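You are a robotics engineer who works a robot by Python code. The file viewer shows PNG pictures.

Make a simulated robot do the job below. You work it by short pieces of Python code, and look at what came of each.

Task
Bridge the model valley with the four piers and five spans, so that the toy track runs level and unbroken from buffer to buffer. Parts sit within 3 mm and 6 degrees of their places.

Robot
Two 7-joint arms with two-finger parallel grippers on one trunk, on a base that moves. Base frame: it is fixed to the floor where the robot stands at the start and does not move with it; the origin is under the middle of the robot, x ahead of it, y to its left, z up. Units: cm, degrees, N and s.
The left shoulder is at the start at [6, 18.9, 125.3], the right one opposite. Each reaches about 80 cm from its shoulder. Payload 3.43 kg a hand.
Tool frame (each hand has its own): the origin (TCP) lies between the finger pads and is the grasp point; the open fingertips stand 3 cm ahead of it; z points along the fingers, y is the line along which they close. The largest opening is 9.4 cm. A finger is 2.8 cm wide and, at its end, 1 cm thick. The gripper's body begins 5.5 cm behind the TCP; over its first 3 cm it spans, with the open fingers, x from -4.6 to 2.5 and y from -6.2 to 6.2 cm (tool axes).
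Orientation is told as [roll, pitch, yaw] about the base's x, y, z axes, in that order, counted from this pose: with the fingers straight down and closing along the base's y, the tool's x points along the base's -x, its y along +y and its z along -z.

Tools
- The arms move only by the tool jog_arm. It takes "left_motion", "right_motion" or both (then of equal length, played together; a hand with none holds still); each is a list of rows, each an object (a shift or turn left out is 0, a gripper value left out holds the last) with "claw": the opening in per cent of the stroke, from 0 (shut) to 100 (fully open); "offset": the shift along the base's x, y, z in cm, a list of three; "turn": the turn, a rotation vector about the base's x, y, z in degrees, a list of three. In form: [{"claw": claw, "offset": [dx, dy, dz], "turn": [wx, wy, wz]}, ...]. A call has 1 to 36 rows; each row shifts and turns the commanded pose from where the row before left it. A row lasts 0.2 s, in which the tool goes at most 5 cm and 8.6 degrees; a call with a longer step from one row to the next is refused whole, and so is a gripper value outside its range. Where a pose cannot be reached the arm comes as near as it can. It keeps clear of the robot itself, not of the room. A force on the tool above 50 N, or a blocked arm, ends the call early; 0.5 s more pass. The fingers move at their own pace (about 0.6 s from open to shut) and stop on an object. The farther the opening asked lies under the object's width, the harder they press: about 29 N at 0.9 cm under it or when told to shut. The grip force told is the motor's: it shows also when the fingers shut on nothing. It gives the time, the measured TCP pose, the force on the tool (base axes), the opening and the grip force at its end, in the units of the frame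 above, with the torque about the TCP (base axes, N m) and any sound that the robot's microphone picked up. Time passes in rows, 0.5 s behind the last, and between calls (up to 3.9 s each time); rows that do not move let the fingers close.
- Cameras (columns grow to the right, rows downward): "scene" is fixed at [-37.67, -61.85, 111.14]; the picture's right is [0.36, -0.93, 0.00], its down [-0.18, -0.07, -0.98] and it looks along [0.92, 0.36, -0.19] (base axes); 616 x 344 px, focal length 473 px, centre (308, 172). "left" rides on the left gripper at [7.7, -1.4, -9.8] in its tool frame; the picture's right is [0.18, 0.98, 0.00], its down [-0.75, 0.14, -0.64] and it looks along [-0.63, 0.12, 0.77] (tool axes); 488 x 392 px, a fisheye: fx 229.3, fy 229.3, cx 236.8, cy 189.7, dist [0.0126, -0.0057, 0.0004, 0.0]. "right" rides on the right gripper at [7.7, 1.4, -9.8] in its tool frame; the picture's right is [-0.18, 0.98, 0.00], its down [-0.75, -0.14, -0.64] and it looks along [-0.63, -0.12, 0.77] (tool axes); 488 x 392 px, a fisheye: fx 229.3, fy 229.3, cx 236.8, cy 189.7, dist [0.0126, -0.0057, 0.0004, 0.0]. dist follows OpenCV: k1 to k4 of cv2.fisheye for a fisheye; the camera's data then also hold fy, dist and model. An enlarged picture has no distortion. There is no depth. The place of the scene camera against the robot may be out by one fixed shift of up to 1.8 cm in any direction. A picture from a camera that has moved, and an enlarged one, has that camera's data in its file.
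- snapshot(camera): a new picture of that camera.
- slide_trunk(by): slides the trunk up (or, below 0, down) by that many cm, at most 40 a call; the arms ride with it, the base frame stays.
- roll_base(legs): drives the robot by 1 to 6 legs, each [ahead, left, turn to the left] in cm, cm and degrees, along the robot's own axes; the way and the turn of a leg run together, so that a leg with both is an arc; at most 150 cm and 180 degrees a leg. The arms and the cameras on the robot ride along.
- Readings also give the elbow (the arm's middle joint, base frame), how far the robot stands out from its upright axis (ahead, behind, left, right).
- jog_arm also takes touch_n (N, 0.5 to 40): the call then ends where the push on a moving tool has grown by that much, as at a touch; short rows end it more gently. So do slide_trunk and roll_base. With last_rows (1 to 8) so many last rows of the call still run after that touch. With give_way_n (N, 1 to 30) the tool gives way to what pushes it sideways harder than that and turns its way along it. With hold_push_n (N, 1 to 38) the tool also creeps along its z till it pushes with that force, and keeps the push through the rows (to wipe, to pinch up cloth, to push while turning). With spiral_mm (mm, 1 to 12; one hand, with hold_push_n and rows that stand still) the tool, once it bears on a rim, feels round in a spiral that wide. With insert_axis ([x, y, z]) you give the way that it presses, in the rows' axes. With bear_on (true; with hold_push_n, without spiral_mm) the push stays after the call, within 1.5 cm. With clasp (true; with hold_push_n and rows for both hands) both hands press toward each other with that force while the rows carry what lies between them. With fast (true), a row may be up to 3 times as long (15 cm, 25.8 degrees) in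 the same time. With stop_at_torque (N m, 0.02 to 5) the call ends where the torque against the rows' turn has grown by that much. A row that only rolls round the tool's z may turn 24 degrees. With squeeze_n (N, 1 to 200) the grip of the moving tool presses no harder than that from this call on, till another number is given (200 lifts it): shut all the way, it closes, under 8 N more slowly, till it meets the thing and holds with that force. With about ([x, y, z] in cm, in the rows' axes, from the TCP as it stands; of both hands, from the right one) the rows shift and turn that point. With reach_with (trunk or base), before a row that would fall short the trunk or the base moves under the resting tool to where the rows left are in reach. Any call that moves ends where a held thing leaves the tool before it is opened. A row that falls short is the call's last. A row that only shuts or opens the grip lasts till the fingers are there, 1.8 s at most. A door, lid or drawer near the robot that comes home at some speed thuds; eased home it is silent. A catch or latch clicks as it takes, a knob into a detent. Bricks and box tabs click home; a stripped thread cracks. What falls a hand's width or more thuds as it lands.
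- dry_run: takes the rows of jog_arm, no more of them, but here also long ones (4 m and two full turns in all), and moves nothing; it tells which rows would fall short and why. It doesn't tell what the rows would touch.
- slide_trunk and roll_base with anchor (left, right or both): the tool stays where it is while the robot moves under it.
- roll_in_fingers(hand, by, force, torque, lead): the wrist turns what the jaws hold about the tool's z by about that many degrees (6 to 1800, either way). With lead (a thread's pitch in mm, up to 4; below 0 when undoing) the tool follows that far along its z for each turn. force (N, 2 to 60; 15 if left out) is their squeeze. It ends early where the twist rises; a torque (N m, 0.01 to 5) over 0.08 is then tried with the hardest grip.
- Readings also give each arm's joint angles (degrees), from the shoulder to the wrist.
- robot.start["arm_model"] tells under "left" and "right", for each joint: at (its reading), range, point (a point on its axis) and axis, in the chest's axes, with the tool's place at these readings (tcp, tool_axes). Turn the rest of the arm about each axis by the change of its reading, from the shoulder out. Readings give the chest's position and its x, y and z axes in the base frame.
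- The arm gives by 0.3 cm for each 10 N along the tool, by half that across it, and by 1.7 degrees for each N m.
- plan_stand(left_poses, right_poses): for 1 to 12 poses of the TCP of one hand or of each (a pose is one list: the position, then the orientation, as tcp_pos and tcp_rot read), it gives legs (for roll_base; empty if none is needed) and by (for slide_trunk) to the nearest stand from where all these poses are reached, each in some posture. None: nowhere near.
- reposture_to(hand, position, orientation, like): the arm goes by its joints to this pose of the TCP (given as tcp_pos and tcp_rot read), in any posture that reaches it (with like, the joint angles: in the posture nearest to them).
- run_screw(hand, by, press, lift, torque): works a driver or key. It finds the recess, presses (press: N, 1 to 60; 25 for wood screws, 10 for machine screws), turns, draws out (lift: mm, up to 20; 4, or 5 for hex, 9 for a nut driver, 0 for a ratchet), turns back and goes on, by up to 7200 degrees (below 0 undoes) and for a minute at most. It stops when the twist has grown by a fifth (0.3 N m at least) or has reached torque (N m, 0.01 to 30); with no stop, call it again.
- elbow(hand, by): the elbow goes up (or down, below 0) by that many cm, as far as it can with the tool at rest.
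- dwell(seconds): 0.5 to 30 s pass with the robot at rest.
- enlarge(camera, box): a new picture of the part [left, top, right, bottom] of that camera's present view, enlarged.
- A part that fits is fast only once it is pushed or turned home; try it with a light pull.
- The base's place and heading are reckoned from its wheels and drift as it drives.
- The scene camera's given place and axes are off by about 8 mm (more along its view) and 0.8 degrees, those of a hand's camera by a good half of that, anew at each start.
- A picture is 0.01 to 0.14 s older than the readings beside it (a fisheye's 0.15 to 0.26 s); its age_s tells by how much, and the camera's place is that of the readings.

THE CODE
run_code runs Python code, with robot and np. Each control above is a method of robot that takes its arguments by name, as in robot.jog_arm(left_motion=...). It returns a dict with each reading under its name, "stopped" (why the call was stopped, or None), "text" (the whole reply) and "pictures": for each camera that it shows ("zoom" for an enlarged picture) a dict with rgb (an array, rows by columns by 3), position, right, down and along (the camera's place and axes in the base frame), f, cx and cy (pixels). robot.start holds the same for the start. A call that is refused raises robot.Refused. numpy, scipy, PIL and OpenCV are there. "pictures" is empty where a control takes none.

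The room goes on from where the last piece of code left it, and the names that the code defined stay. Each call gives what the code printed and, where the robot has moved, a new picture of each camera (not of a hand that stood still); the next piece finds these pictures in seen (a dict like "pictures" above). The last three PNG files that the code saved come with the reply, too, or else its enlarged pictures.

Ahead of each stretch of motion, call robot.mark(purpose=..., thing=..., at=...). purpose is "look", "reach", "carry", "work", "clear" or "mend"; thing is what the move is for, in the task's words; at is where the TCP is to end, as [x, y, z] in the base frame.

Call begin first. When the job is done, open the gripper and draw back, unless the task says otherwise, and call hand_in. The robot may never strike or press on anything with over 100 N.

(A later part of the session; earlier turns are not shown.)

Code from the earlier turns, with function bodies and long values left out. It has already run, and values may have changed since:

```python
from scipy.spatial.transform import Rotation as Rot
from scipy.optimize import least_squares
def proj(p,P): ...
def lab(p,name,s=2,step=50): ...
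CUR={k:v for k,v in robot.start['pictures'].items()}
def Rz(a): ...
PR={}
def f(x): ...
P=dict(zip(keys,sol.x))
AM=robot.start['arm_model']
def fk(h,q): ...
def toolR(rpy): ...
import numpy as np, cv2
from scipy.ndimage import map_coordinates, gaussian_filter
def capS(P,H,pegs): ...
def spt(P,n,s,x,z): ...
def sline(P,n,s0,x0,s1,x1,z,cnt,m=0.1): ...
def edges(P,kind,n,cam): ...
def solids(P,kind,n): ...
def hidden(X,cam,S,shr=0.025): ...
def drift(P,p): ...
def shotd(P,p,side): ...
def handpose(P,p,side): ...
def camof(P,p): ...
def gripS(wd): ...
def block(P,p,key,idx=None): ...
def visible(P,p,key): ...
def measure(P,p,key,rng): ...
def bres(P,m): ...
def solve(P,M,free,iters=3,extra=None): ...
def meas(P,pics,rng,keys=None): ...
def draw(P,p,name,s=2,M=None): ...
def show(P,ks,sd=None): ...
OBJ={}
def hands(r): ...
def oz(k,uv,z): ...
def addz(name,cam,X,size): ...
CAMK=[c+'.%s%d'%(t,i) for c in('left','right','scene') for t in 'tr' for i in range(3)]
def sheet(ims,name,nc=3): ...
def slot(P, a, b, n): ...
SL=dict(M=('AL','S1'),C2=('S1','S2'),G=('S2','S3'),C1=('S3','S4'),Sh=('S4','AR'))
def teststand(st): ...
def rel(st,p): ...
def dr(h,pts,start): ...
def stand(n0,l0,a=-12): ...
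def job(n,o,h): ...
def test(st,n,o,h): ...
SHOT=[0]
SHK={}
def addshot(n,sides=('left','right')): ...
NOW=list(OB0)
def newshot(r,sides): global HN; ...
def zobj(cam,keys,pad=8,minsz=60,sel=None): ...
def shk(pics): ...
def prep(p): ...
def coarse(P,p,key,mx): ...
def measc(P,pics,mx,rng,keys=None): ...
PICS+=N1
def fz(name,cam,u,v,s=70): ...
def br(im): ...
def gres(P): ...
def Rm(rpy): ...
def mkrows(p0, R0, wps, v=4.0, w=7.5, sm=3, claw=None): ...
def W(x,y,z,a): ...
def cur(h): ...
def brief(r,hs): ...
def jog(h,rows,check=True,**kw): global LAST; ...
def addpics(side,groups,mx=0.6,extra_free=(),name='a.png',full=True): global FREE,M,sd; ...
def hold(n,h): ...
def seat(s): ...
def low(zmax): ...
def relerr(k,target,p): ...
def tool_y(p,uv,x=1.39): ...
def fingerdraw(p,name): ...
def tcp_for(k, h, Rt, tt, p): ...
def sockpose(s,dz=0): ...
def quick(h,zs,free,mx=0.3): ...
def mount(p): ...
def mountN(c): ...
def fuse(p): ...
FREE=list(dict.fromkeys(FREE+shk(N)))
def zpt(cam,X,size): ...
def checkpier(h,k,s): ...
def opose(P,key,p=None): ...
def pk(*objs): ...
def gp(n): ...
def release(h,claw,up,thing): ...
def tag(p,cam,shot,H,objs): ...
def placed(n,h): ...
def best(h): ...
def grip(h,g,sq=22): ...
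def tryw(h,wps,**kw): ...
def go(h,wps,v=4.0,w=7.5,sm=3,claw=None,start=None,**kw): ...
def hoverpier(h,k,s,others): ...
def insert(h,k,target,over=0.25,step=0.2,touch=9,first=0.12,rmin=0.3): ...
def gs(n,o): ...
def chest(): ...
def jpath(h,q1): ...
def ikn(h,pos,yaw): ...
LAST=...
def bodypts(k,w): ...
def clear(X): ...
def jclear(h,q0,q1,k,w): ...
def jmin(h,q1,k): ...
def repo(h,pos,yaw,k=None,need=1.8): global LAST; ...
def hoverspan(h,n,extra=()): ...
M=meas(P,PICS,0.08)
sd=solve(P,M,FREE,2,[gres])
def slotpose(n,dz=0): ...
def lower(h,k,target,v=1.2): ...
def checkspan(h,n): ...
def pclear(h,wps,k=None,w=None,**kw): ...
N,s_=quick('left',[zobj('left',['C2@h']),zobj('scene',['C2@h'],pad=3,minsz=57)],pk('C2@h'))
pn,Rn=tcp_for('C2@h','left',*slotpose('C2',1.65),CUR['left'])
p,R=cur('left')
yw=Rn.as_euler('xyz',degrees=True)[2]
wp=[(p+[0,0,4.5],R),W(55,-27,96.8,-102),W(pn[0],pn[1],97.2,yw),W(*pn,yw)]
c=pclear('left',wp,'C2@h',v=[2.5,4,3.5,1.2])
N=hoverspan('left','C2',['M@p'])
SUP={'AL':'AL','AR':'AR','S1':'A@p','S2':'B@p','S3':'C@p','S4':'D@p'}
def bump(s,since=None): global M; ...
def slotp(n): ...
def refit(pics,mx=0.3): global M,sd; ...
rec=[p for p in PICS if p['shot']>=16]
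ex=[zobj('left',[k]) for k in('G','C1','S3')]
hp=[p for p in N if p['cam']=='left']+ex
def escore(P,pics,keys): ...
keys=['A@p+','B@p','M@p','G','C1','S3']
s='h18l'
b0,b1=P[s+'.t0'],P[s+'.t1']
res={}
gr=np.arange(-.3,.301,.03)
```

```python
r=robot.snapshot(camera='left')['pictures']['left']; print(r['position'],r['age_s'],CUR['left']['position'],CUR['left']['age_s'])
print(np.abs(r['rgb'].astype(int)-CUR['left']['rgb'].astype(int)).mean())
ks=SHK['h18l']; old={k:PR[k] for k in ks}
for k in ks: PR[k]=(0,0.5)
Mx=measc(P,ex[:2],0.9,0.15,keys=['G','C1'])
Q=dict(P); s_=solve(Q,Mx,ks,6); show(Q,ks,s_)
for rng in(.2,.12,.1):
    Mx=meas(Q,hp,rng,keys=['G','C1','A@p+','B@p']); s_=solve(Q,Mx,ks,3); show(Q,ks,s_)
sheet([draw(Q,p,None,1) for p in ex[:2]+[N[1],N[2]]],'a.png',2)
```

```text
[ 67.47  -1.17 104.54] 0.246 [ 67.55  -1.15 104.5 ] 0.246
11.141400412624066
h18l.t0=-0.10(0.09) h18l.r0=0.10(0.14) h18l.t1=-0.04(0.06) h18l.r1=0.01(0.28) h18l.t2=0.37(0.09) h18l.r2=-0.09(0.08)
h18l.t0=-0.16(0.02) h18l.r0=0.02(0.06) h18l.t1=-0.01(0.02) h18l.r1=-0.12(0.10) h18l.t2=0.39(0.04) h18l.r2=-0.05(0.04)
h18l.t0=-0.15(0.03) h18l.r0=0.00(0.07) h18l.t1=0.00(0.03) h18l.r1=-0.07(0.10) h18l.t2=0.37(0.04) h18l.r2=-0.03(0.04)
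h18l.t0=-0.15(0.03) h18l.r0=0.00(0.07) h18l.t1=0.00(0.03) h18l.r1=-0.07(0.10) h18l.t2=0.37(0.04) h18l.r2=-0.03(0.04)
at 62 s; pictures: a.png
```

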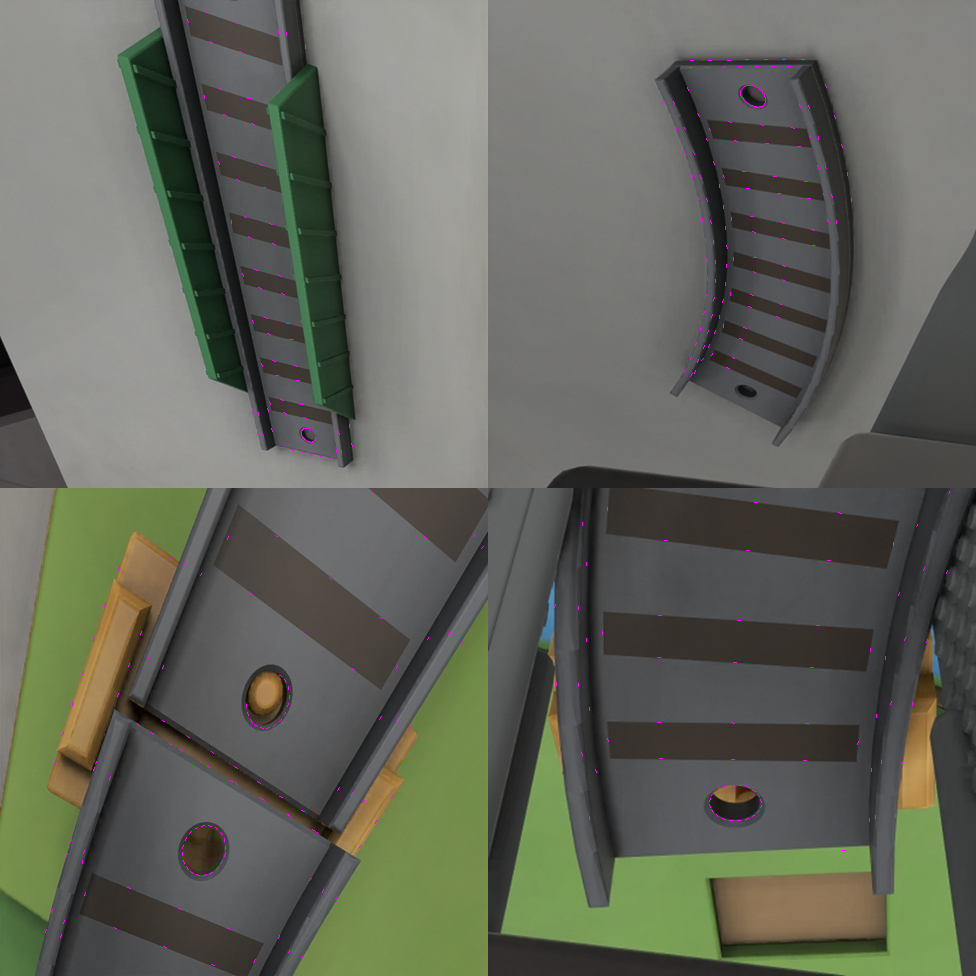

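```python
for k in ks: P[k]=Q[k]
for sh in (2,3,4,7,8,10,11,13,14,16,18):
    s='h%dl'%sh
    PR[s+'.t0']=(0,.12);PR[s+'.t1']=(0,.12);PR[s+'.t2']=(0.1,.25)
    for i in range(3): PR[s+'.r%d'%i]=(0,.12)
    for p in PICS:
        if p['shot']==sh and p['cam']=='scene': p['skip']=set(p.get('skip',()))|{o for o in p['objs'] if '@h' in o}
LAST=robot.dwell(seconds=0.5); brief(LAST,['left'])
M=meas(P,PICS,0.1); sd=solve(P,M,FREE,2,[gres])
def hoverspan(h,n,extra=()):
    k=n+'@h'; a,b=[SUP[x] for x in SL[n]]
    newshot(LAST,(h,)); hi=lambda X:X[:,2]>P['top']-1
    zs=[zobj(h,[k]),zobj(h,[a],sel=hi),zobj(h,[b],sel=hi),zobj('scene',[k,a,b],pad=3,minsz=57,sel=hi)]+[zobj(h,[o]) for o in extra]
    N=addpics(h,zs,0.35,pk(k)); show(P,pk(k,a,b)+shk(N)+[n+'.L','he','pd'],sd)
    print('mismatch',slotp(n)[3],'to go',relerr(k,slotpose(n),CUR[h])); return N
N=hoverspan('left','C2',['G','C1'])
show(P,CAMK+['T','top']+['h%dl.t2'%i for i in (2,3,4,7,8,10,11,13,14,16,18)]+pk('M@p','S1','S2','S3'),sd)
```

```text
stopped: None t 62.2
left [68.33, -9.0, 94.66] [0.0, -0.2, -95.0] F [-0.3, -0.5, 0.8] Tq [-0.01, 0.0, -0.01] w 4.33 ff 19.8 q [-6.2, 49.7, 16.5, 91.0, 0.6, 22.7, -77.0]
new pts 935 med 0.38
C2@h.x=-0.06(0.03) C2@h.y=-0.08(0.02) C2@h.z=-3.47(0.07) C2@h.a=90.18(0.06) C2@h.u=0.27(0.11) C2@h.v=0.74(0.25) A@p+.x=69.71(0.03) A@p+.y=-2.22(0.03) A@p+.a=-20.07(0.33) B@p.x=68.50(0.03) B@p.y=-15.60(0.03) B@p.a=10.10(0.16) h19l.r0=-0.01(0.05) h19l.r1=0.01(0.05) h19l.r2=-0.03(0.04) h19l.t0=-0.05(0.03) h19l.t1=0.03(0.03) h19l.t2=0.03(0.03) C2.L=13.47(0.01) he=1.04(0.00) pd=1.10(0.00)
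mismatch 0.004462176445024113 to go (array([ 0.08,  0.11, -1.68]), array([-0.13, -0.73, -0.3 ]))
left.t0=0.01(0.02) left.t1=0.00(0.04) left.t2=0.78(0.07) left.r0=-0.07(0.03) left.r1=-0.71(0.04) left.r2=-0.24(0.04) right.t0=-0.22(0.02) right.t1=-0.11(0.04) right.t2=0.24(0.07) right.r0=-0.08(0.05) right.r1=-0.09(0.05) right.r2=-0.24(0.05) scene.t0=-0.29(0.08) scene.t1=0.36(0.08) scene.t2=-0.39(0.08) scene.r0=-0.02(0.02) scene.r1=-0.54(0.04) scene.r2=-0.47(0.01) T=76.15(0.08) top=89.59(0.08) h2l.t2=0.02(0.03) h3l.t2=0.07(0.03) h4l.t2=0.13(0.06) h7l.t2=0.07(0.03) h8l.t2=-0.01(0.03) h10l.t2=-0.05(0.03) h11l.t2=-0.03(0.03) h13l.t2=-0.14(0.05) h14l.t2=0.04(0.05) h16l.t2=0.02(0.04) h18l.t2=0.35(0.03) M@p.x=71.76(0.03) M@p.y=3.09(0.03) M@p.a=-20.55(0.17) S1.x=69.71(0.03) S1.y=-2.27(0.03) S1.a=-20.22(0.19) S2.x=68.47(0.03) S2.y=-15.64(0.03) S2.a=9.91(0.17) S3.x=71.52(0.03) S3.y=-33.34(0.03) S3.a=9.81(0.17)
at 62 s; pictures: scene, a.png
```

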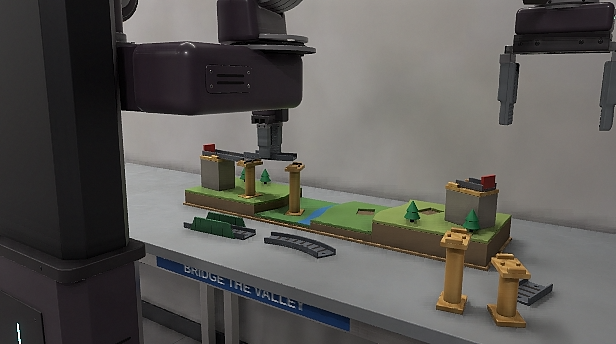

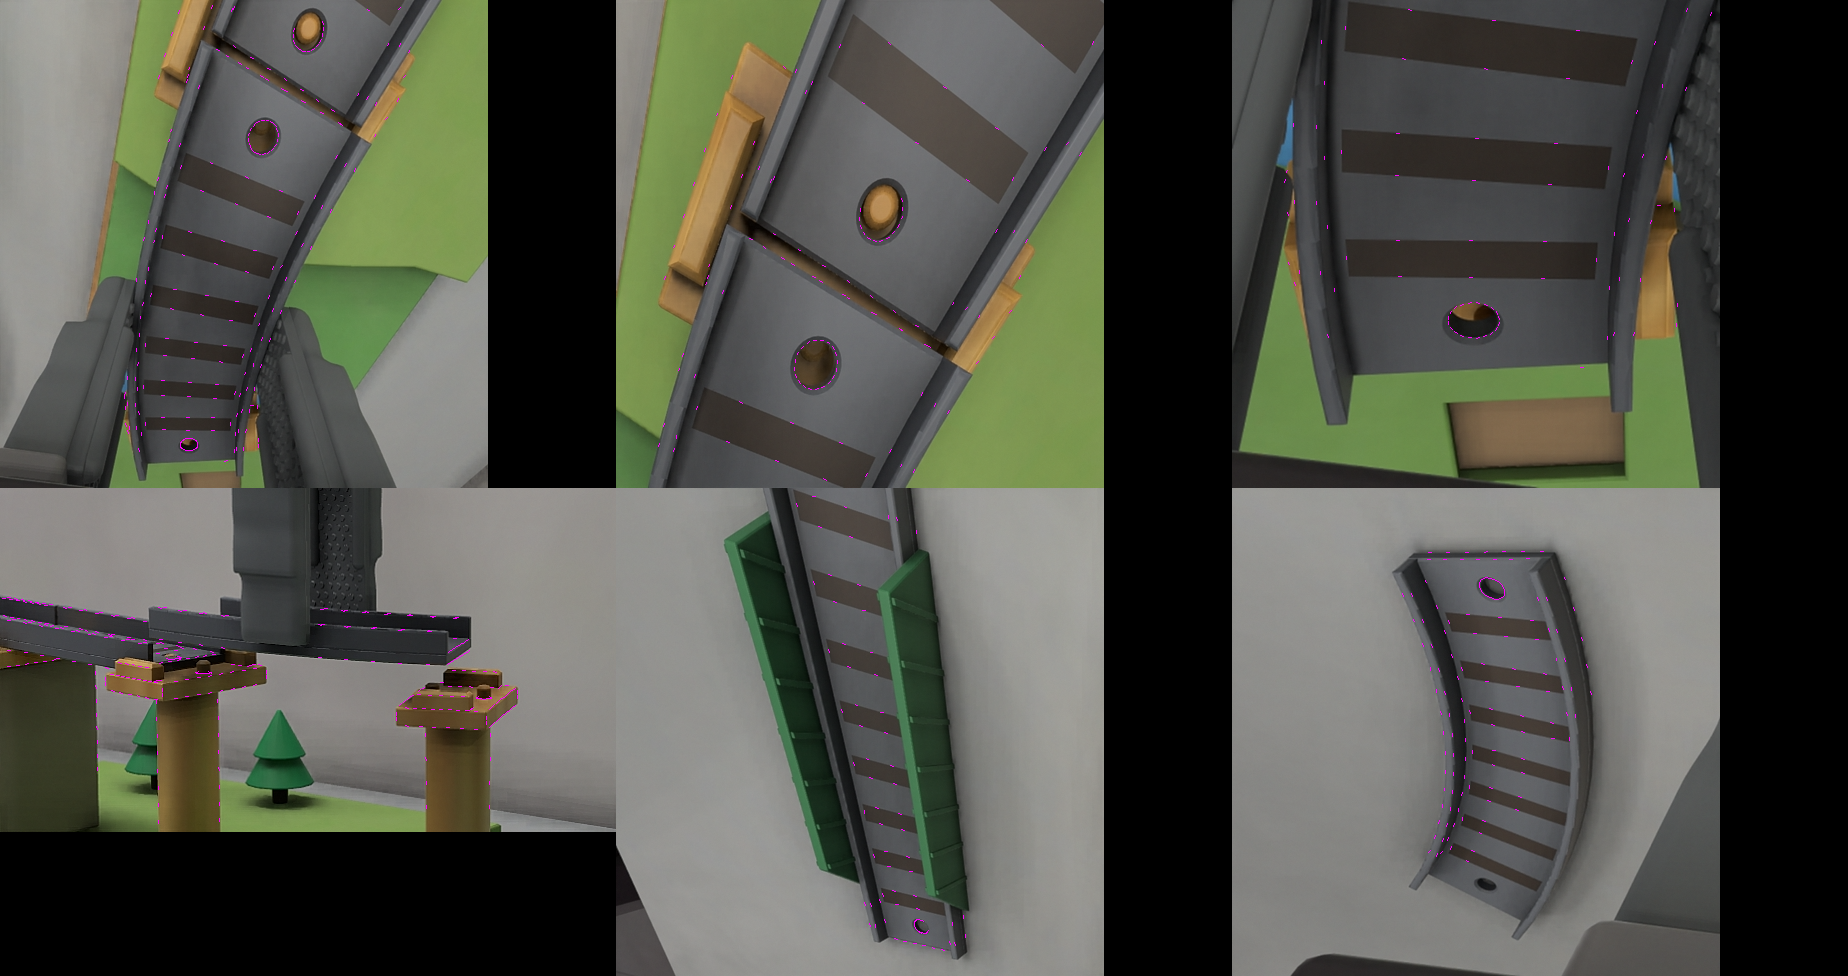

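```python
def checkspan(h,n):
    k=n+'@h'; a,b=[SUP[x] for x in SL[n]]
    newshot(LAST,(h,)); hi=lambda X:X[:,2]>P['top']-1
    zs=[zobj(h,[k]),zobj(h,[a],sel=hi),zobj(h,[b],sel=hi),zobj('scene',[k,a,b],pad=3,minsz=57,sel=hi)]
    N,s_=quick(h,zs,pk(k)); show(P,pk(k)+shk(N),s_); e=relerr(k,slotpose(n),CUR[h]); print('to go',e)
    sheet([draw(P,p,None,1) for p in N[:3]],'a.png',3); lab(N[3],'b.png'); return e
insert('left','C2@h',slotpose('C2'),over=0.15,step=0.22,touch=7,first=0.08,rmin=np.array([.6,1.,.2]))
e=checkspan('left','C2')
```

```text
corr [ 0.08  0.11 -1.68] [ 0.   0.  -0.3] expected seat z 93.0246858061084
stopped: None t 64.9
left [68.4, -8.94, 93.02] [0.1, -0.1, -95.0] F [-0.4, -0.7, 1.5] Tq [0.07, -0.04, -0.02] w 4.33 ff 19.6 q [-6.0, 52.1, 17.0, 89.4, 0.5, 21.3, -77.1]
  > left joints allow a turn about the tool's z of: [90.0, -250.0]
pts 667 med 0.41
C2@h.x=-0.06(0.00) C2@h.y=-0.08(0.00) C2@h.z=-3.46(0.01) C2@h.a=90.17(0.04) C2@h.u=0.31(0.08) C2@h.v=0.71(0.19) h20l.r0=0.01(0.06) h20l.r1=-0.00(0.07) h20l.r2=0.01(0.06) h20l.t0=0.01(0.01) h20l.t1=0.01(0.01) h20l.t2=0.03(0.01)
to go (array([ 0.  ,  0.03, -0.07]), array([-0.28, -0.59, -0.33]))
at 65 s; pictures: scene, left, a.png, b.png
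```

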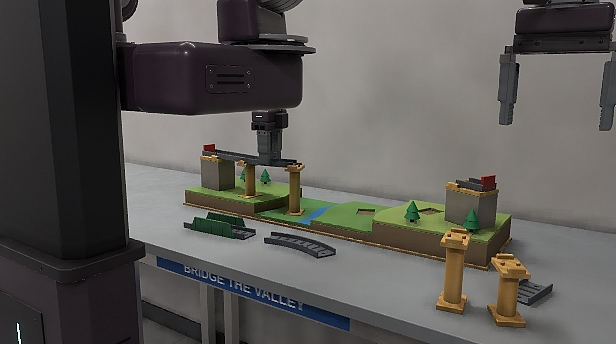

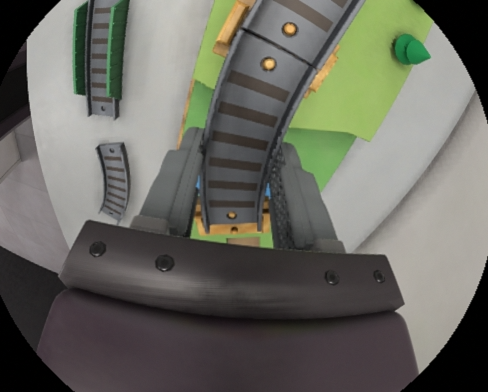

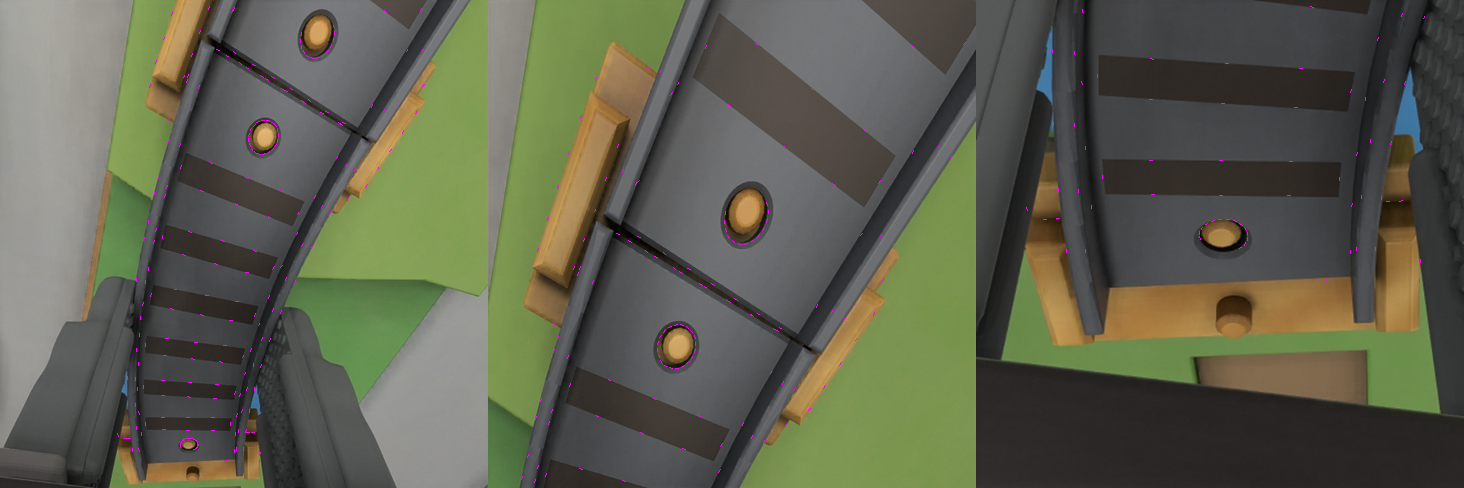

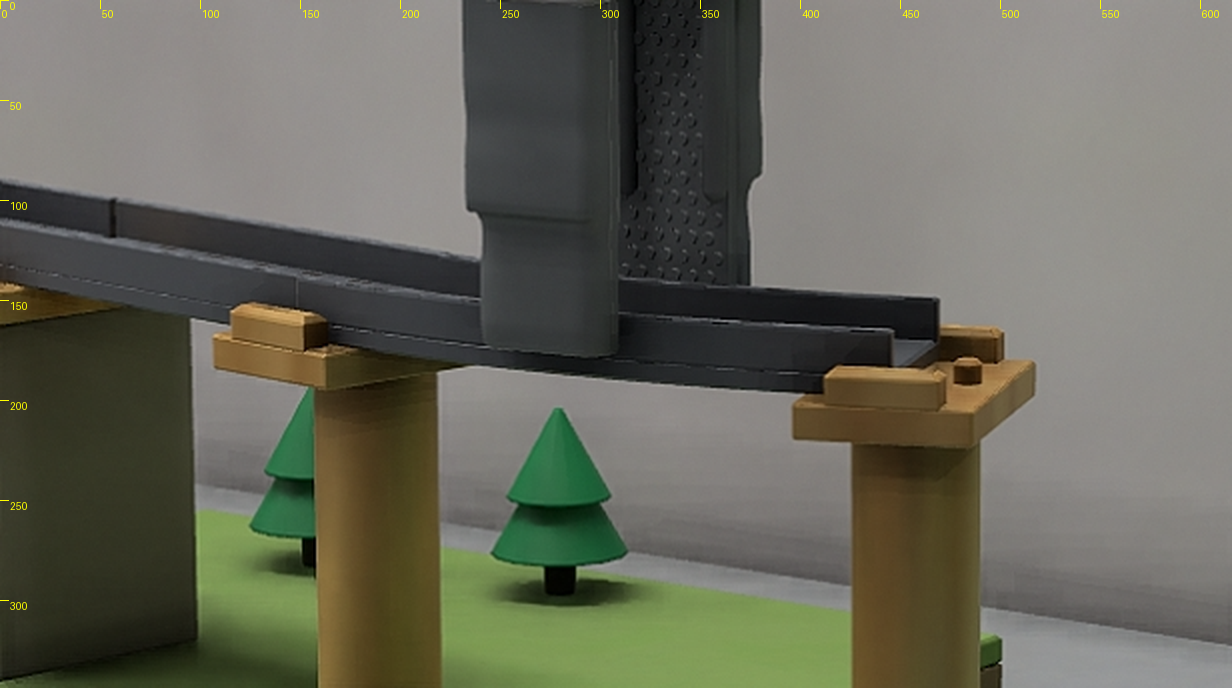

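```python
placed('C2','left'); bump('S2')
release('left',68,6,'shorter curved span')
def gs(n,o): return np.array([P[n+'.x'],P[n+'.y'],P['T']+(4.0 if n=='G' else 3.25),P[n+'.a']+o])
g=gs('G',-90); p,R=cur('left')
robot.mark(purpose='reach',thing='girder span',at=[float(x) for x in g[:3]])
wp=[(p+[0,0,5],R),W(62,-7.5,97.5,-96)]
print(pclear('left',wp,v=[2.5,3]))
q0=ikn('left',[62,-7.5,97.5],-96); q1=ikn('left',[g[0],g[1],85.5],g[3]); jclear('left',q0,q1,None,7.5)
go('left',wp,v=[2.5,3],claw=[(-2,80)])
repo('left',[g[0],g[1],85.5],g[3])
```

```text
stopped: None t 65.4
left [68.38, -8.95, 93.0] [0.0, -0.1, -95.0] F [-0.2, -0.4, 0.2] Tq [0.0, 0.04, -0.01] w 6.46 ff 0.1 q [-6.0, 52.2, 17.1, 89.4, 0.3, 21.1, -76.9]
  > left joints allow a turn about the tool's z of: [90.0, -250.0]
[('C2@p', 0.9), ('C2@p', 1.2), ('C2@p', 2.9), ('C2@p', 3.7), ('C2@p', 3.8), ('C2@p', 3.6), ('C2@p', 3.6)]
[62.  -7.4 97.5] [ -0.1   0.1 -95.9] ('C2@p', 3.5)
[61.3 -7.1 96.2] [ -0.1   0.  -96.1] ('C2@p', 2.3)
[60.6 -6.9 95. ] [ -0.1   0.  -96.2] ('C2@p', 1.1)
[59.9 -6.6 93.8] [ -0.1   0.  -96.4] ('C2@p', 1.5)
[59.2 -6.2 92.7] [ -0.1  -0.  -96.6] ('C2@p', 1.8)
[58.4 -5.9 91.7] [ -0.1  -0.  -96.7] ('C2@p', 2.2)
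[57.5 -5.6 90.6] [ -0.1  -0.  -96.9] ('A@p+', 2.8)
[56.7 -5.2 89.6] [ -0.1  -0.  -97. ] ('A@p+', 3.1)
[55.8 -4.9 88.7] [ -0.1  -0.  -97.2] ('land', 3.9)
[54.9 -4.5 87.8] [ -0.1   0.  -97.4] ('land', 3.1)
[53.9 -4.1 87. ] [ -0.1   0.  -97.5] ('land', 4.1)
[52.9 -3.8 86.2] [ -0.1   0.  -97.7] ('G', 3.6)
[51.9 -3.4 85.5] [ -0.1   0.1 -97.8] ('G', 2.8)
stopped: None t 67.4
left [62.0, -7.25, 97.46] [0.0, -0.2, -96.0] F [0.5, -0.1, 0.1] Tq [0.02, 0.0, 0.01] w 7.52 ff 0.1 q [-6.7, 38.0, 19.9, 107.7, 1.3, 14.4, -78.2]
  > left joints allow a turn about the tool's z of: [90.0, -250.0]
joint path: nearest C2@p 1.0 tilt 0.3 [ -6.53  47.7   40.56 105.65   0.37 -13.88 -79.25]
Traceback (most recent call last):
  File "code62", line 11, in <module>
    repo('left',[g[0],g[1],85.5],g[3])
    ~~~~^^^^^^^^^^^^^^^^^^^^^^^^^^^^^^
  File "code51", line 10, in repo
    if c<need: raise RuntimeError('too close')
               ^^^^^^^^^^^^^^^^^^^^^^^^^^^^^^^
RuntimeError: too close
at 67 s; pictures: scene, left
```

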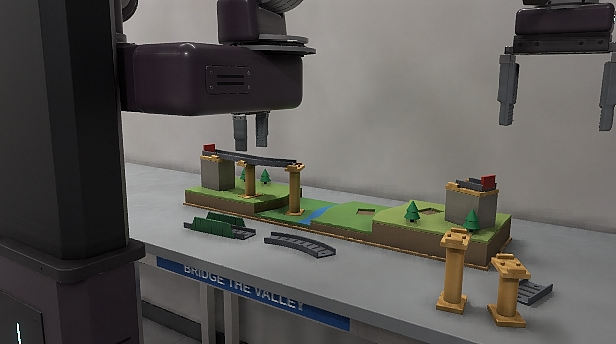

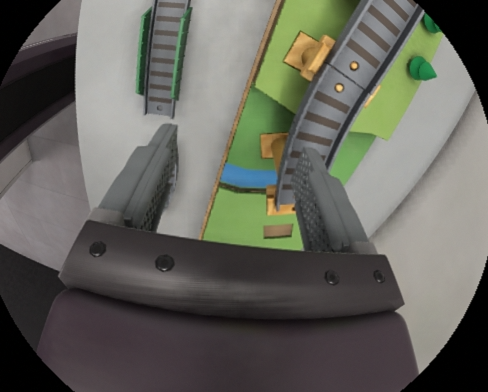

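```python
for z in (89,90.5,92): print(z,jmin('left',ikn('left',[g[0],g[1],z],g[3]),None),ikn('left',[g[0],g[1],z],g[3]))
repo('left',[g[0],g[1],90.5],g[3],need=2.0)
gC=gp('C'); print(gC,ikn('right',gC[:3]+[0,0,5],gC[3]),ikn('right',gC[:3],gC[3]),LAST['right_joint angles'])
gD=gp('D'); print(gD,ikn('right',gD[:3]+[0,0,5],gD[3]),ikn('right',gD[:3],gD[3]))
```

```text
89 (('C2@p', 1.6), np.float64(0.3)) [ -6.54  40.55  39.78 111.13   0.45 -11.42 -79.32]
90.5 (('C2@p', 1.8), np.float64(0.3)) [ -6.55  37.51  39.27 113.33   0.51 -10.07 -79.38]
92 (('C2@p', 1.9), np.float64(0.3)) [ -6.55  34.48  38.66 115.44   0.6   -8.54 -79.46]
joint path: nearest C2@p 1.8 tilt 0.3 [ -6.55  37.51  39.27 113.33   0.51 -10.07 -79.38]
Traceback (most recent call last):
  File "code63", line 3, in <module>
    repo('left',[g[0],g[1],90.5],g[3],need=2.0)
    ~~~~^^^^^^^^^^^^^^^^^^^^^^^^^^^^^^^^^^^^^^^
  File "code51", line 10, in repo
    if c<need: raise RuntimeError('too close')
               ^^^^^^^^^^^^^^^^^^^^^^^^^^^^^^^
RuntimeError: too close
at 67 s; pictures: none, as the robot has not moved
```

```python
repo('left',[g[0],g[1],91],g[3],need=1.7)
gC=gp('C'); print(gC,ikn('right',gC[:3]+[0,0,5],gC[3]),ikn('right',gC[:3],gC[3]),LAST['right_joint angles'])
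gD=gp('D'); print(gD,ikn('right',gD[:3]+[0,0,5],gD[3]),ikn('right',gD[:3],gD[3]))
for n in('Sh','C1'):
    gg=gs(n,90); print(gg,ikn('right',gg[:3]+[0,0,4.5],gg[3]),ikn('right',gg[:3],gg[3]))
```

```text
joint path: nearest C2@p 1.8 tilt 0.3 [ -6.55  36.49  39.08 114.05   0.54  -9.58 -79.4 ]
stopped: None t 68.8
left [51.89, -3.58, 90.94] [-0.2, 0.2, -97.8] F [0.0, -0.1, -0.2] Tq [0.03, 0.01, -0.01] w 7.52 ff 0.1 q [-6.4, 37.7, 36.8, 115.5, 0.4, -9.9, -79.4]
[ 34.56 -57.28  88.09  -3.19] [ 48.23  34.86  35.26 110.04 -27.47  -0.08 -30.06] [ 48.22  43.87  37.7  102.89  -0.46  -4.37 -57.06] [71.6, 31.9, -2.0, 120.2, 0.0, 29.9, -71.6]
[ 33.26 -65.1   85.29  15.51] [ 56.33  44.39  32.96  93.43   0.13   9.31 -84.46] [ 56.33  53.67  33.13  87.22   0.2    6.08 -84.53]
[ 43.47 -68.61  79.4  -27.64] [ 45.24  65.03  25.6   69.08   0.11  20.38 -30.2 ] [ 45.23  74.16  23.76  62.49   0.12  19.67 -30.2 ]
[ 50.06 -24.86  79.4   73.67] [-26.79  52.73  37.17  93.42  -1.69  -3.34 -57.69] [-26.81  62.03  36.31  86.47  -1.17  -4.84 -58.2 ]
at 69 s; pictures: scene, left
```

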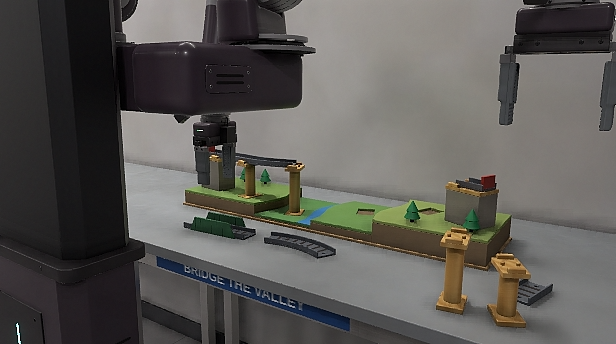

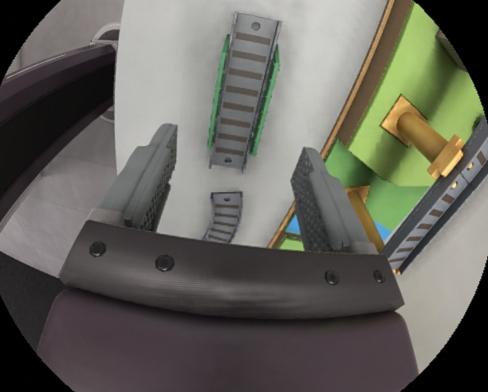

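```python
def ikj(h,pos,yaw,j6):
    c,Rc=chest(); p=Rc.T@(np.array(pos,float)-c); Rt=Rc.T@toolR([0,0,yaw]); lo,hi=np.array(AM[h]['range']).T
    q=ikn(h,pos,yaw); d=q[4]; q[4]=0; q[6]+=d*(1 if abs(d)>5 else 0); q[5]=j6
    def f(q):
        t,R,_=fk(h,q); return np.concatenate([t-p,10*Rot.from_matrix(R@Rt.T).as_rotvec(),[0.05*(q[5]-j6),0.002*q[4]]])
    s=least_squares(f,np.clip(q,lo+.5,hi-.5),bounds=(lo,hi)); return s.x,np.linalg.norm(s.fun[:6])
for j6 in(6,9,12): print(ikj('right',gC[:3]+[0,0,5],gC[3],j6))
def repo(h,pos,yaw,k=None,need=1.8,j6=None):
    global LAST
    q1=ikn(h,pos,yaw) if j6 is None else ikj(h,pos,yaw,j6)[0]
    (nm,c),tl=jmin(h,q1,k); print('joint path: nearest',nm,c,'tilt',tl,q1)
    if c<need: raise RuntimeError('too close')
    LAST=robot.reposture_to(hand=h,position=[float(x) for x in pos],orientation=[0,0,float(yaw)],like=[float(x) for x in q1]); brief(LAST,[h]); return LAST
wp=[W(gC[0],gC[1],gC[2]+8,gC[3]),W(gC[0],gC[1],gC[2]+5,gC[3])]
print(tryw('right',wp+[W(*gC)],v=[4,2,2]),pclear('right',wp,w=6.2,v=[4,2]))
```

```text
(array([ 48.35,  22.42,  55.11,  96.47,   0.3 ,   6.  , -57.88]), np.float64(6.677984731107476e-05))
(array([ 48.35,  17.19,  63.35,  90.45,   0.2 ,   9.  , -57.78]), np.float64(2.9983152025222537e-05))
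(array([ 48.35,  12.33,  70.97,  84.69,   0.15,  12.  , -57.73]), np.float64(1.698700269813648e-05))
('every row is in reach', 11) [('C', 16.9), ('C', 15.3), ('C', 13.0), ('C', 10.6), ('C', 8.3), ('C', 6.1), ('C', 4.1), ('C', 2.7), ('C', 2.2)]
at 69 s; pictures: scene
```

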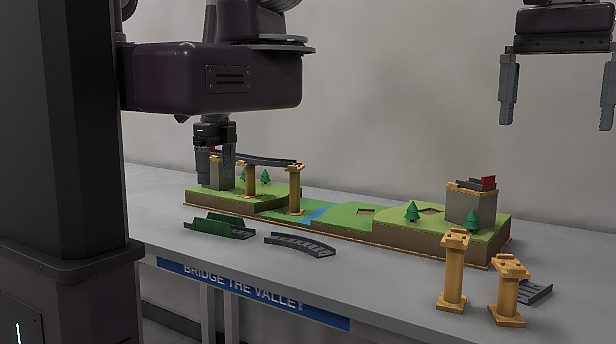

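```python
robot.mark(purpose='reach',thing='pier for the middle terrace',at=[float(x) for x in gC[:3]])
repo('right',gC[:3]+[0,0,5.5],gC[3],j6=9)
def loosen(h):
    s='h%d%s'%(SHOT[0],h[0]); PR[s+'.t0']=(0,.1);PR[s+'.t1']=(0,.1);PR[s+'.t2']=(0,.15)
newshot(LAST,('right',)); loosen('right')
N=addpics('right',[['C'],['D'],['Sh'],['C2@p'] and zobj('scene',['C2@p','B@p+'],pad=3,minsz=57)],0.4)
show(P,pk('C','D','Sh','C2@p','B@p+')+CAMK[6:12]+shk(N),sd)
```

```text
joint path: nearest C 3.3 tilt 0 [ 48.35  17.13  61.67  92.19   0.2    9.   -57.78]
stopped: None t 71.2
right [34.53, -57.32, 93.69] [0.4, 0.3, -3.4] F [0.2, 0.7, -1.2] Tq [0.04, -0.01, 0.0] w 9.39 ff 0.0 q [48.3, 42.2, 12.1, 126.8, -0.4, -0.9, -56.8]
new pts 763 med 0.4
C.x=34.55(0.04) C.y=-57.28(0.03) C.a=-3.19(0.13) D.x=33.25(0.04) D.y=-65.10(0.04) D.a=15.51(0.12) Sh.x=43.45(0.05) Sh.y=-68.60(0.04) Sh.a=-117.66(0.10) C2@p.x=68.29(0.05) C2@p.y=-8.87(0.05) C2@p.a=-5.06(0.62) B@p+.x=68.48(0.05) B@p+.y=-15.60(0.03) B@p+.a=10.08(0.40) right.t0=-0.21(0.02) right.t1=-0.11(0.04) right.t2=0.24(0.07) right.r0=-0.11(0.05) right.r1=-0.11(0.05) right.r2=-0.25(0.05) h21r.r0=-0.06(0.05) h21r.r1=-0.05(0.05) h21r.r2=-0.01(0.05) h21r.t0=0.12(0.04) h21r.t1=-0.05(0.03) h21r.t2=-0.07(0.03)
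at 71 s; pictures: scene, right, a.png
```

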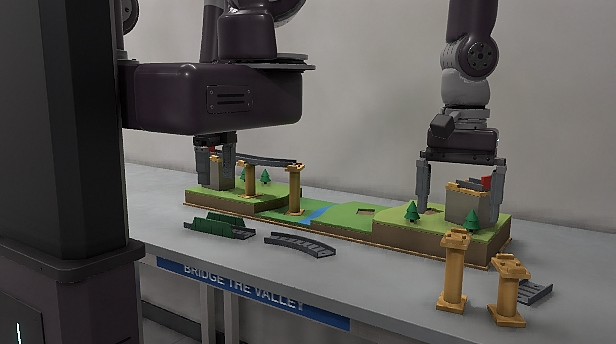

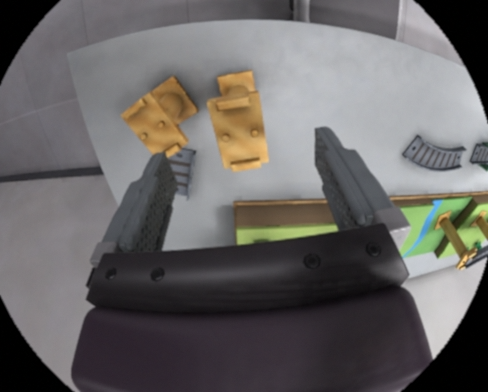

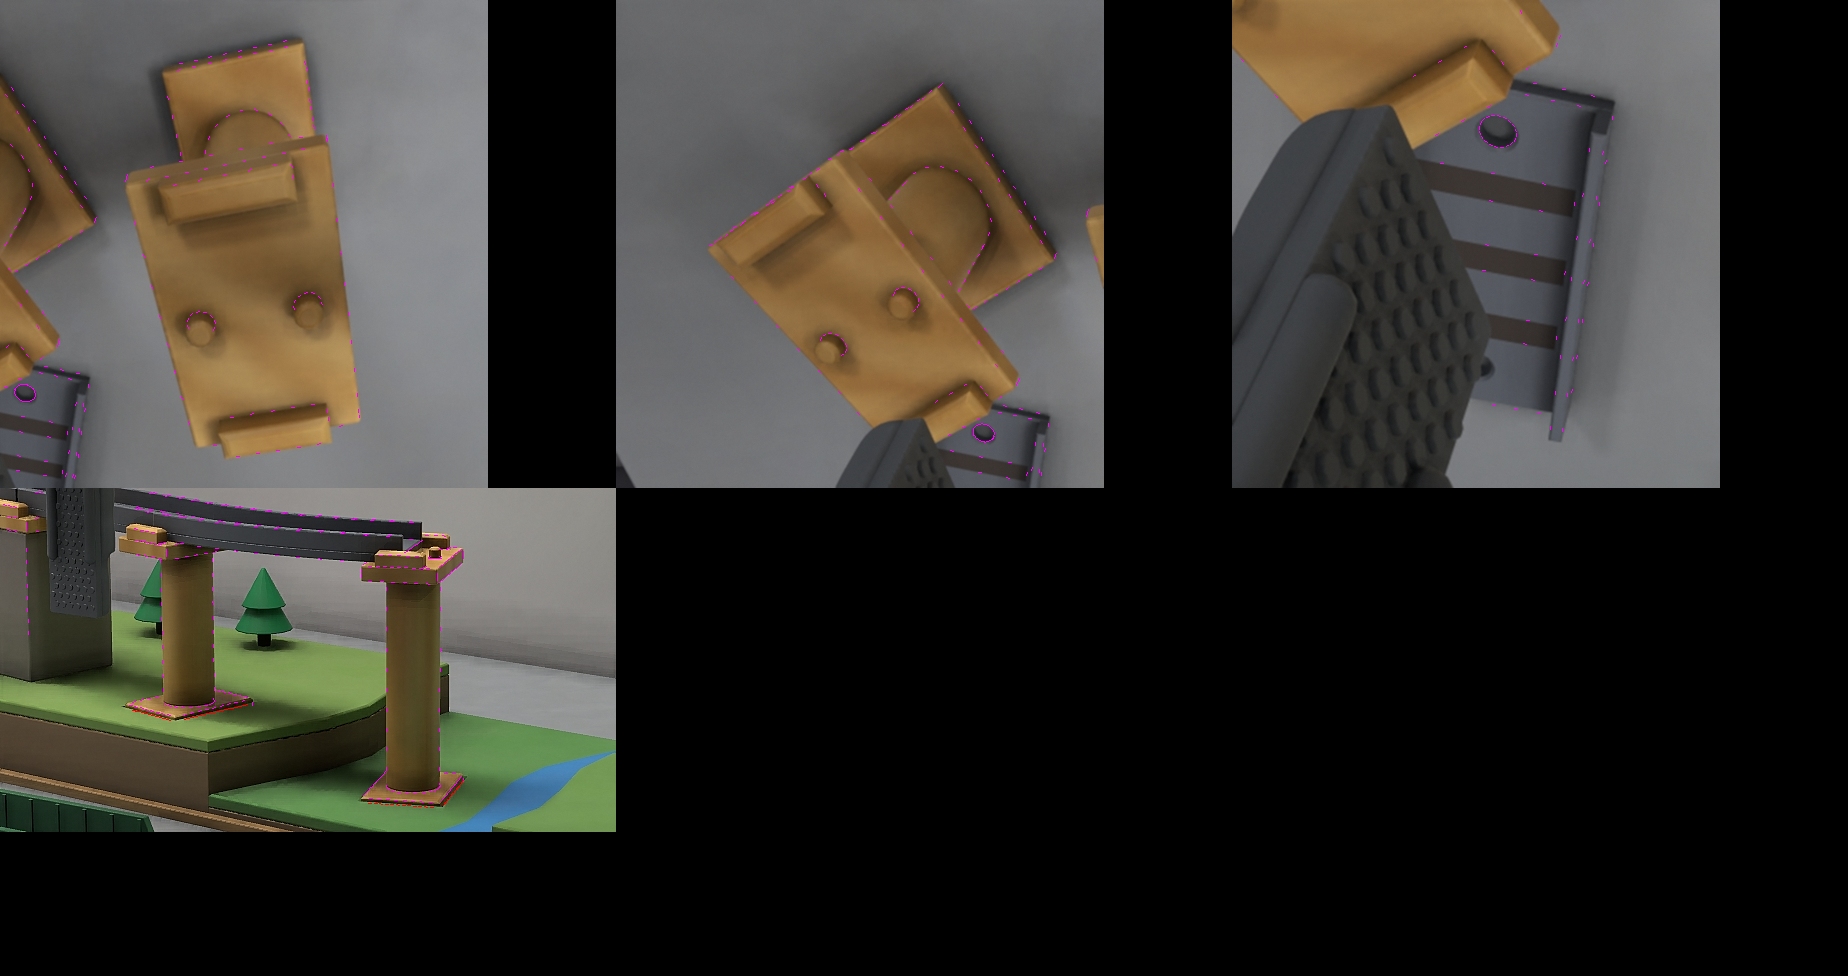

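```python
def grip(h,g,sq=22,claw=None,v=2.0):
    p,R=best(h); rows=mkrows(p,R,[W(*g)],v)+[dict(offset=[0,0,0]),dict(claw=0)]
    if claw: rows[0]['claw']=claw
    return jog(h,rows,squeeze_n=sq)
grip('right',gp('C'),claw=66,v=1.6)
assert 3.5<LAST['right_gripper_width']<3.9
hold('C','right')
newshot(LAST,('right',))
N,s_=quick('right',[zobj('right',['C@h']),zobj('right',['D']),zobj('scene',['C@h'],pad=3,minsz=57)],pk('C@h')); show(P,pk('C@h'),s_)
pn,Rn=tcp_for('C@h','right',*sockpose('S3',1.4),CUR['right']); p,R=cur('right'); yw=Rn.as_euler('xyz',degrees=True)[2]; print(pn,Rn.as_euler('xyz',degrees=True))
wp=[(p+[0,0,5],R),W(40,-55,99,-2),W(58,-40,99.5,5),W(pn[0],pn[1],95.5,yw),W(*pn,yw)]; vv=[2.5,3.5,4,3.5,1.3]
print(pclear('right',wp,'C@h',v=vv),tryw('right',wp,v=vv))
```

```text
stopped: None t 73.8
right [34.56, -57.35, 88.16] [-0.2, 0.1, -2.9] F [-0.1, -0.9, 0.4] Tq [-0.03, 0.01, 0.0] w 3.73 ff 20.6 q [48.1, 51.5, 15.3, 120.3, 1.4, -7.4, -59.0]
  > right joints allow a turn about the tool's z of: [230.0, -110.0]
C@h.x=0.01 C@h.y=0.11 C@h.z=-12.01 C@h.a=-0.30 C@h.u=0.00 C@h.v=0.00
pts 612 med 0.42
C@h.x=0.06(0.02) C@h.y=-0.05(0.01) C@h.z=-12.05(0.02) C@h.a=-0.18(0.23) C@h.u=-0.43(0.08) C@h.v=-0.18(0.11)
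[ 71.62 -33.5   91.85] [ 0.42  0.17 10.02]
[('table', 0.6), ('table', 2.4), ('D', 2.7), ('D', 3.3), ('D', 4.2), ('D', 5.7), ('land', 5.3), ('land', 5.4), ('tree2', 2.7), ('tree2', 0.8), ('tree2', 1.4), ('tree2', 3.1), ('land', 4.4), ('land', 3.5), ('land', 2.6), ('land', 1.7), ('land', 0.5), ('land', -0.7), ('land', -1.7), ('land', -2.0)] ('every row is in reach', 20)
at 74 s; pictures: scene, right, 579_zoom.png, 580_zoom.png, 581_zoom.png
```

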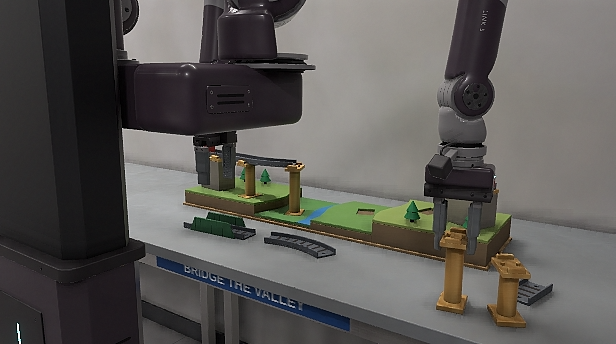

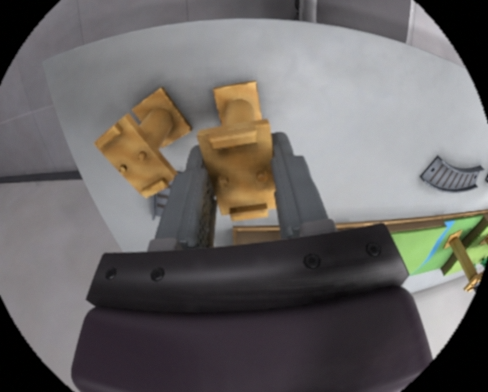

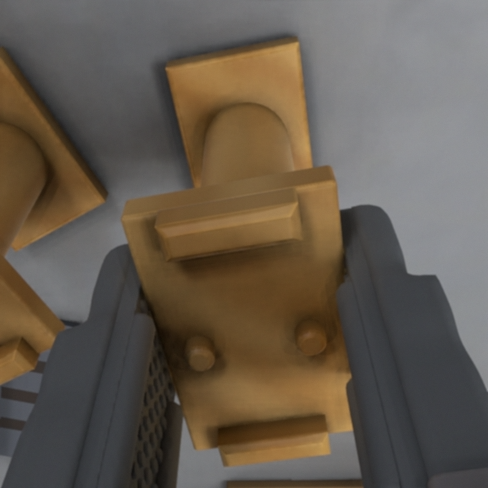

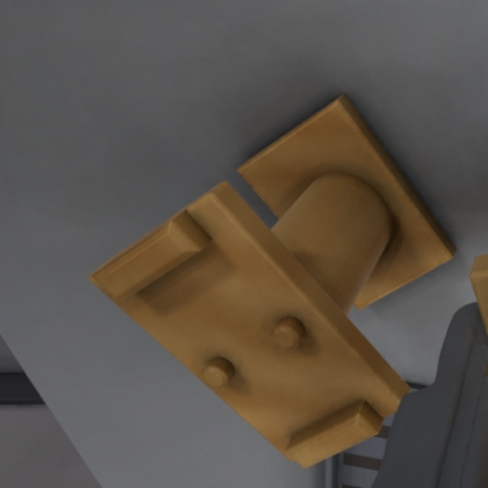

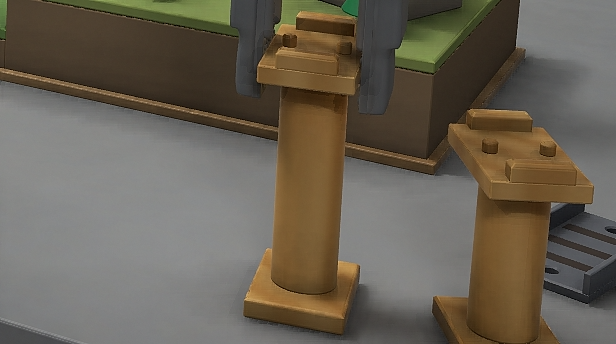

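```python
def go(h,wps,v=4.0,w=7.5,sm=3,claw=None,start=None,still=1,**kw):
    p,R=start or cur(h)
    for fv,fw in((1,1),(1.1,1.1),(.93,1),(1.18,1.13),(.86,.95),(1.05,.9),(.8,.85),(1.15,1),(.75,1.1)):
        rows=mkrows(p,R,wps,np.minimum(np.array(v)*fv,4.8),min(w*fw,8.4),sm,claw)+[dict(offset=[0,0,0])]*still
        t=robot.dry_run(**{h+'_motion':rows})['text']
        if t.startswith('every'): return jog(h,rows,check=False,**kw)
    print('NOT RUN',t); raise RuntimeError('dry run')
wp=[(p+[0,0,5],R),W(41,-53,99,-2),W(57,-35.5,98.5,5),W(pn[0],pn[1],95.5,yw),W(*pn,yw)]
c=pclear('right',wp,'C@h',v=vv); print(c)
assert min(x[1] for x in c if x[0].startswith('tree'))>2.5 if any(x[0].startswith('tree') for x in c) else True
robot.mark(purpose='carry',thing='pier to the middle terrace socket',at=[float(pn[0]),float(pn[1]),float(pn[2]-1.4)])
go('right',wp,v=vv,start=best('right'))
```

```text
[('table', 0.6), ('table', 2.4), ('D', 2.8), ('D', 3.8), ('D', 5.1), ('D', 6.8), ('land', 5.9), ('land', 5.0), ('tree2', 3.8), ('tree2', 3.1), ('land', 4.7), ('land', 4.4), ('land', 3.8), ('land', 3.1), ('land', 2.5), ('land', 1.6), ('land', 0.6), ('land', -0.7), ('land', -1.6), ('land', -2.0)]
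stopped: None t 79.0
right [71.66, -33.71, 91.68] [-0.3, -0.1, 9.8] F [0.2, 0.5, -1.2] Tq [0.01, 0.04, 0.0] w 3.73 ff 20.5 q [-11.1, 71.4, -3.6, 72.7, -0.3, 39.3, -10.9]
  > right joints allow a turn about the tool's z of: [180.0, -160.0]
at 79 s; pictures: scene, right
```

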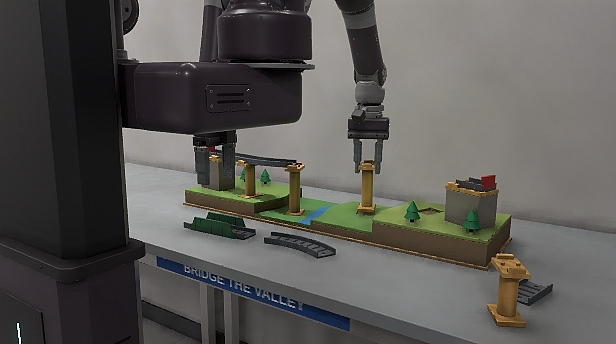

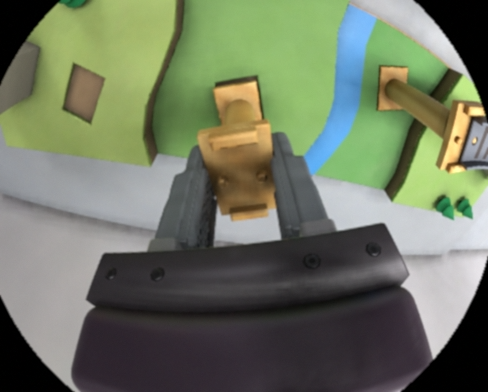

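```python
N=hoverpier('right','C@h','S3',['S4','B@p+']); show(P,CAMK[6:12]+pk('S4','B@p+','C2@p'),sd)
```

```text
new pts 731 med 0.46
C@h.x=0.07(0.03) C@h.y=-0.05(0.02) C@h.z=-12.07(0.07) C@h.a=-0.26(0.20) C@h.u=-0.46(0.08) C@h.v=-0.10(0.08) S3.x=71.50(0.03) S3.y=-33.39(0.02) S3.a=9.89(0.16) h23r.r0=0.01(0.05) h23r.r1=-0.02(0.06) h23r.r2=0.03(0.05) h23r.t0=0.01(0.03) h23r.t1=0.15(0.03) h23r.t2=0.03(0.03)
to go (array([-0.29,  0.17, -1.22]), array([0.59, 0.31, 0.36]))
right.t0=-0.20(0.02) right.t1=-0.11(0.04) right.t2=0.25(0.06) right.r0=-0.12(0.04) right.r1=-0.12(0.04) right.r2=-0.24(0.05) S4.x=67.97(0.04) S4.y=-49.03(0.03) S4.a=-35.33(0.27) B@p+.x=68.50(0.03) B@p+.y=-15.64(0.02) B@p+.a=9.97(0.30) C2@p.x=68.26(0.03) C2@p.y=-8.81(0.04) C2@p.a=-5.03(0.29)
at 79 s; pictures: a.png
```

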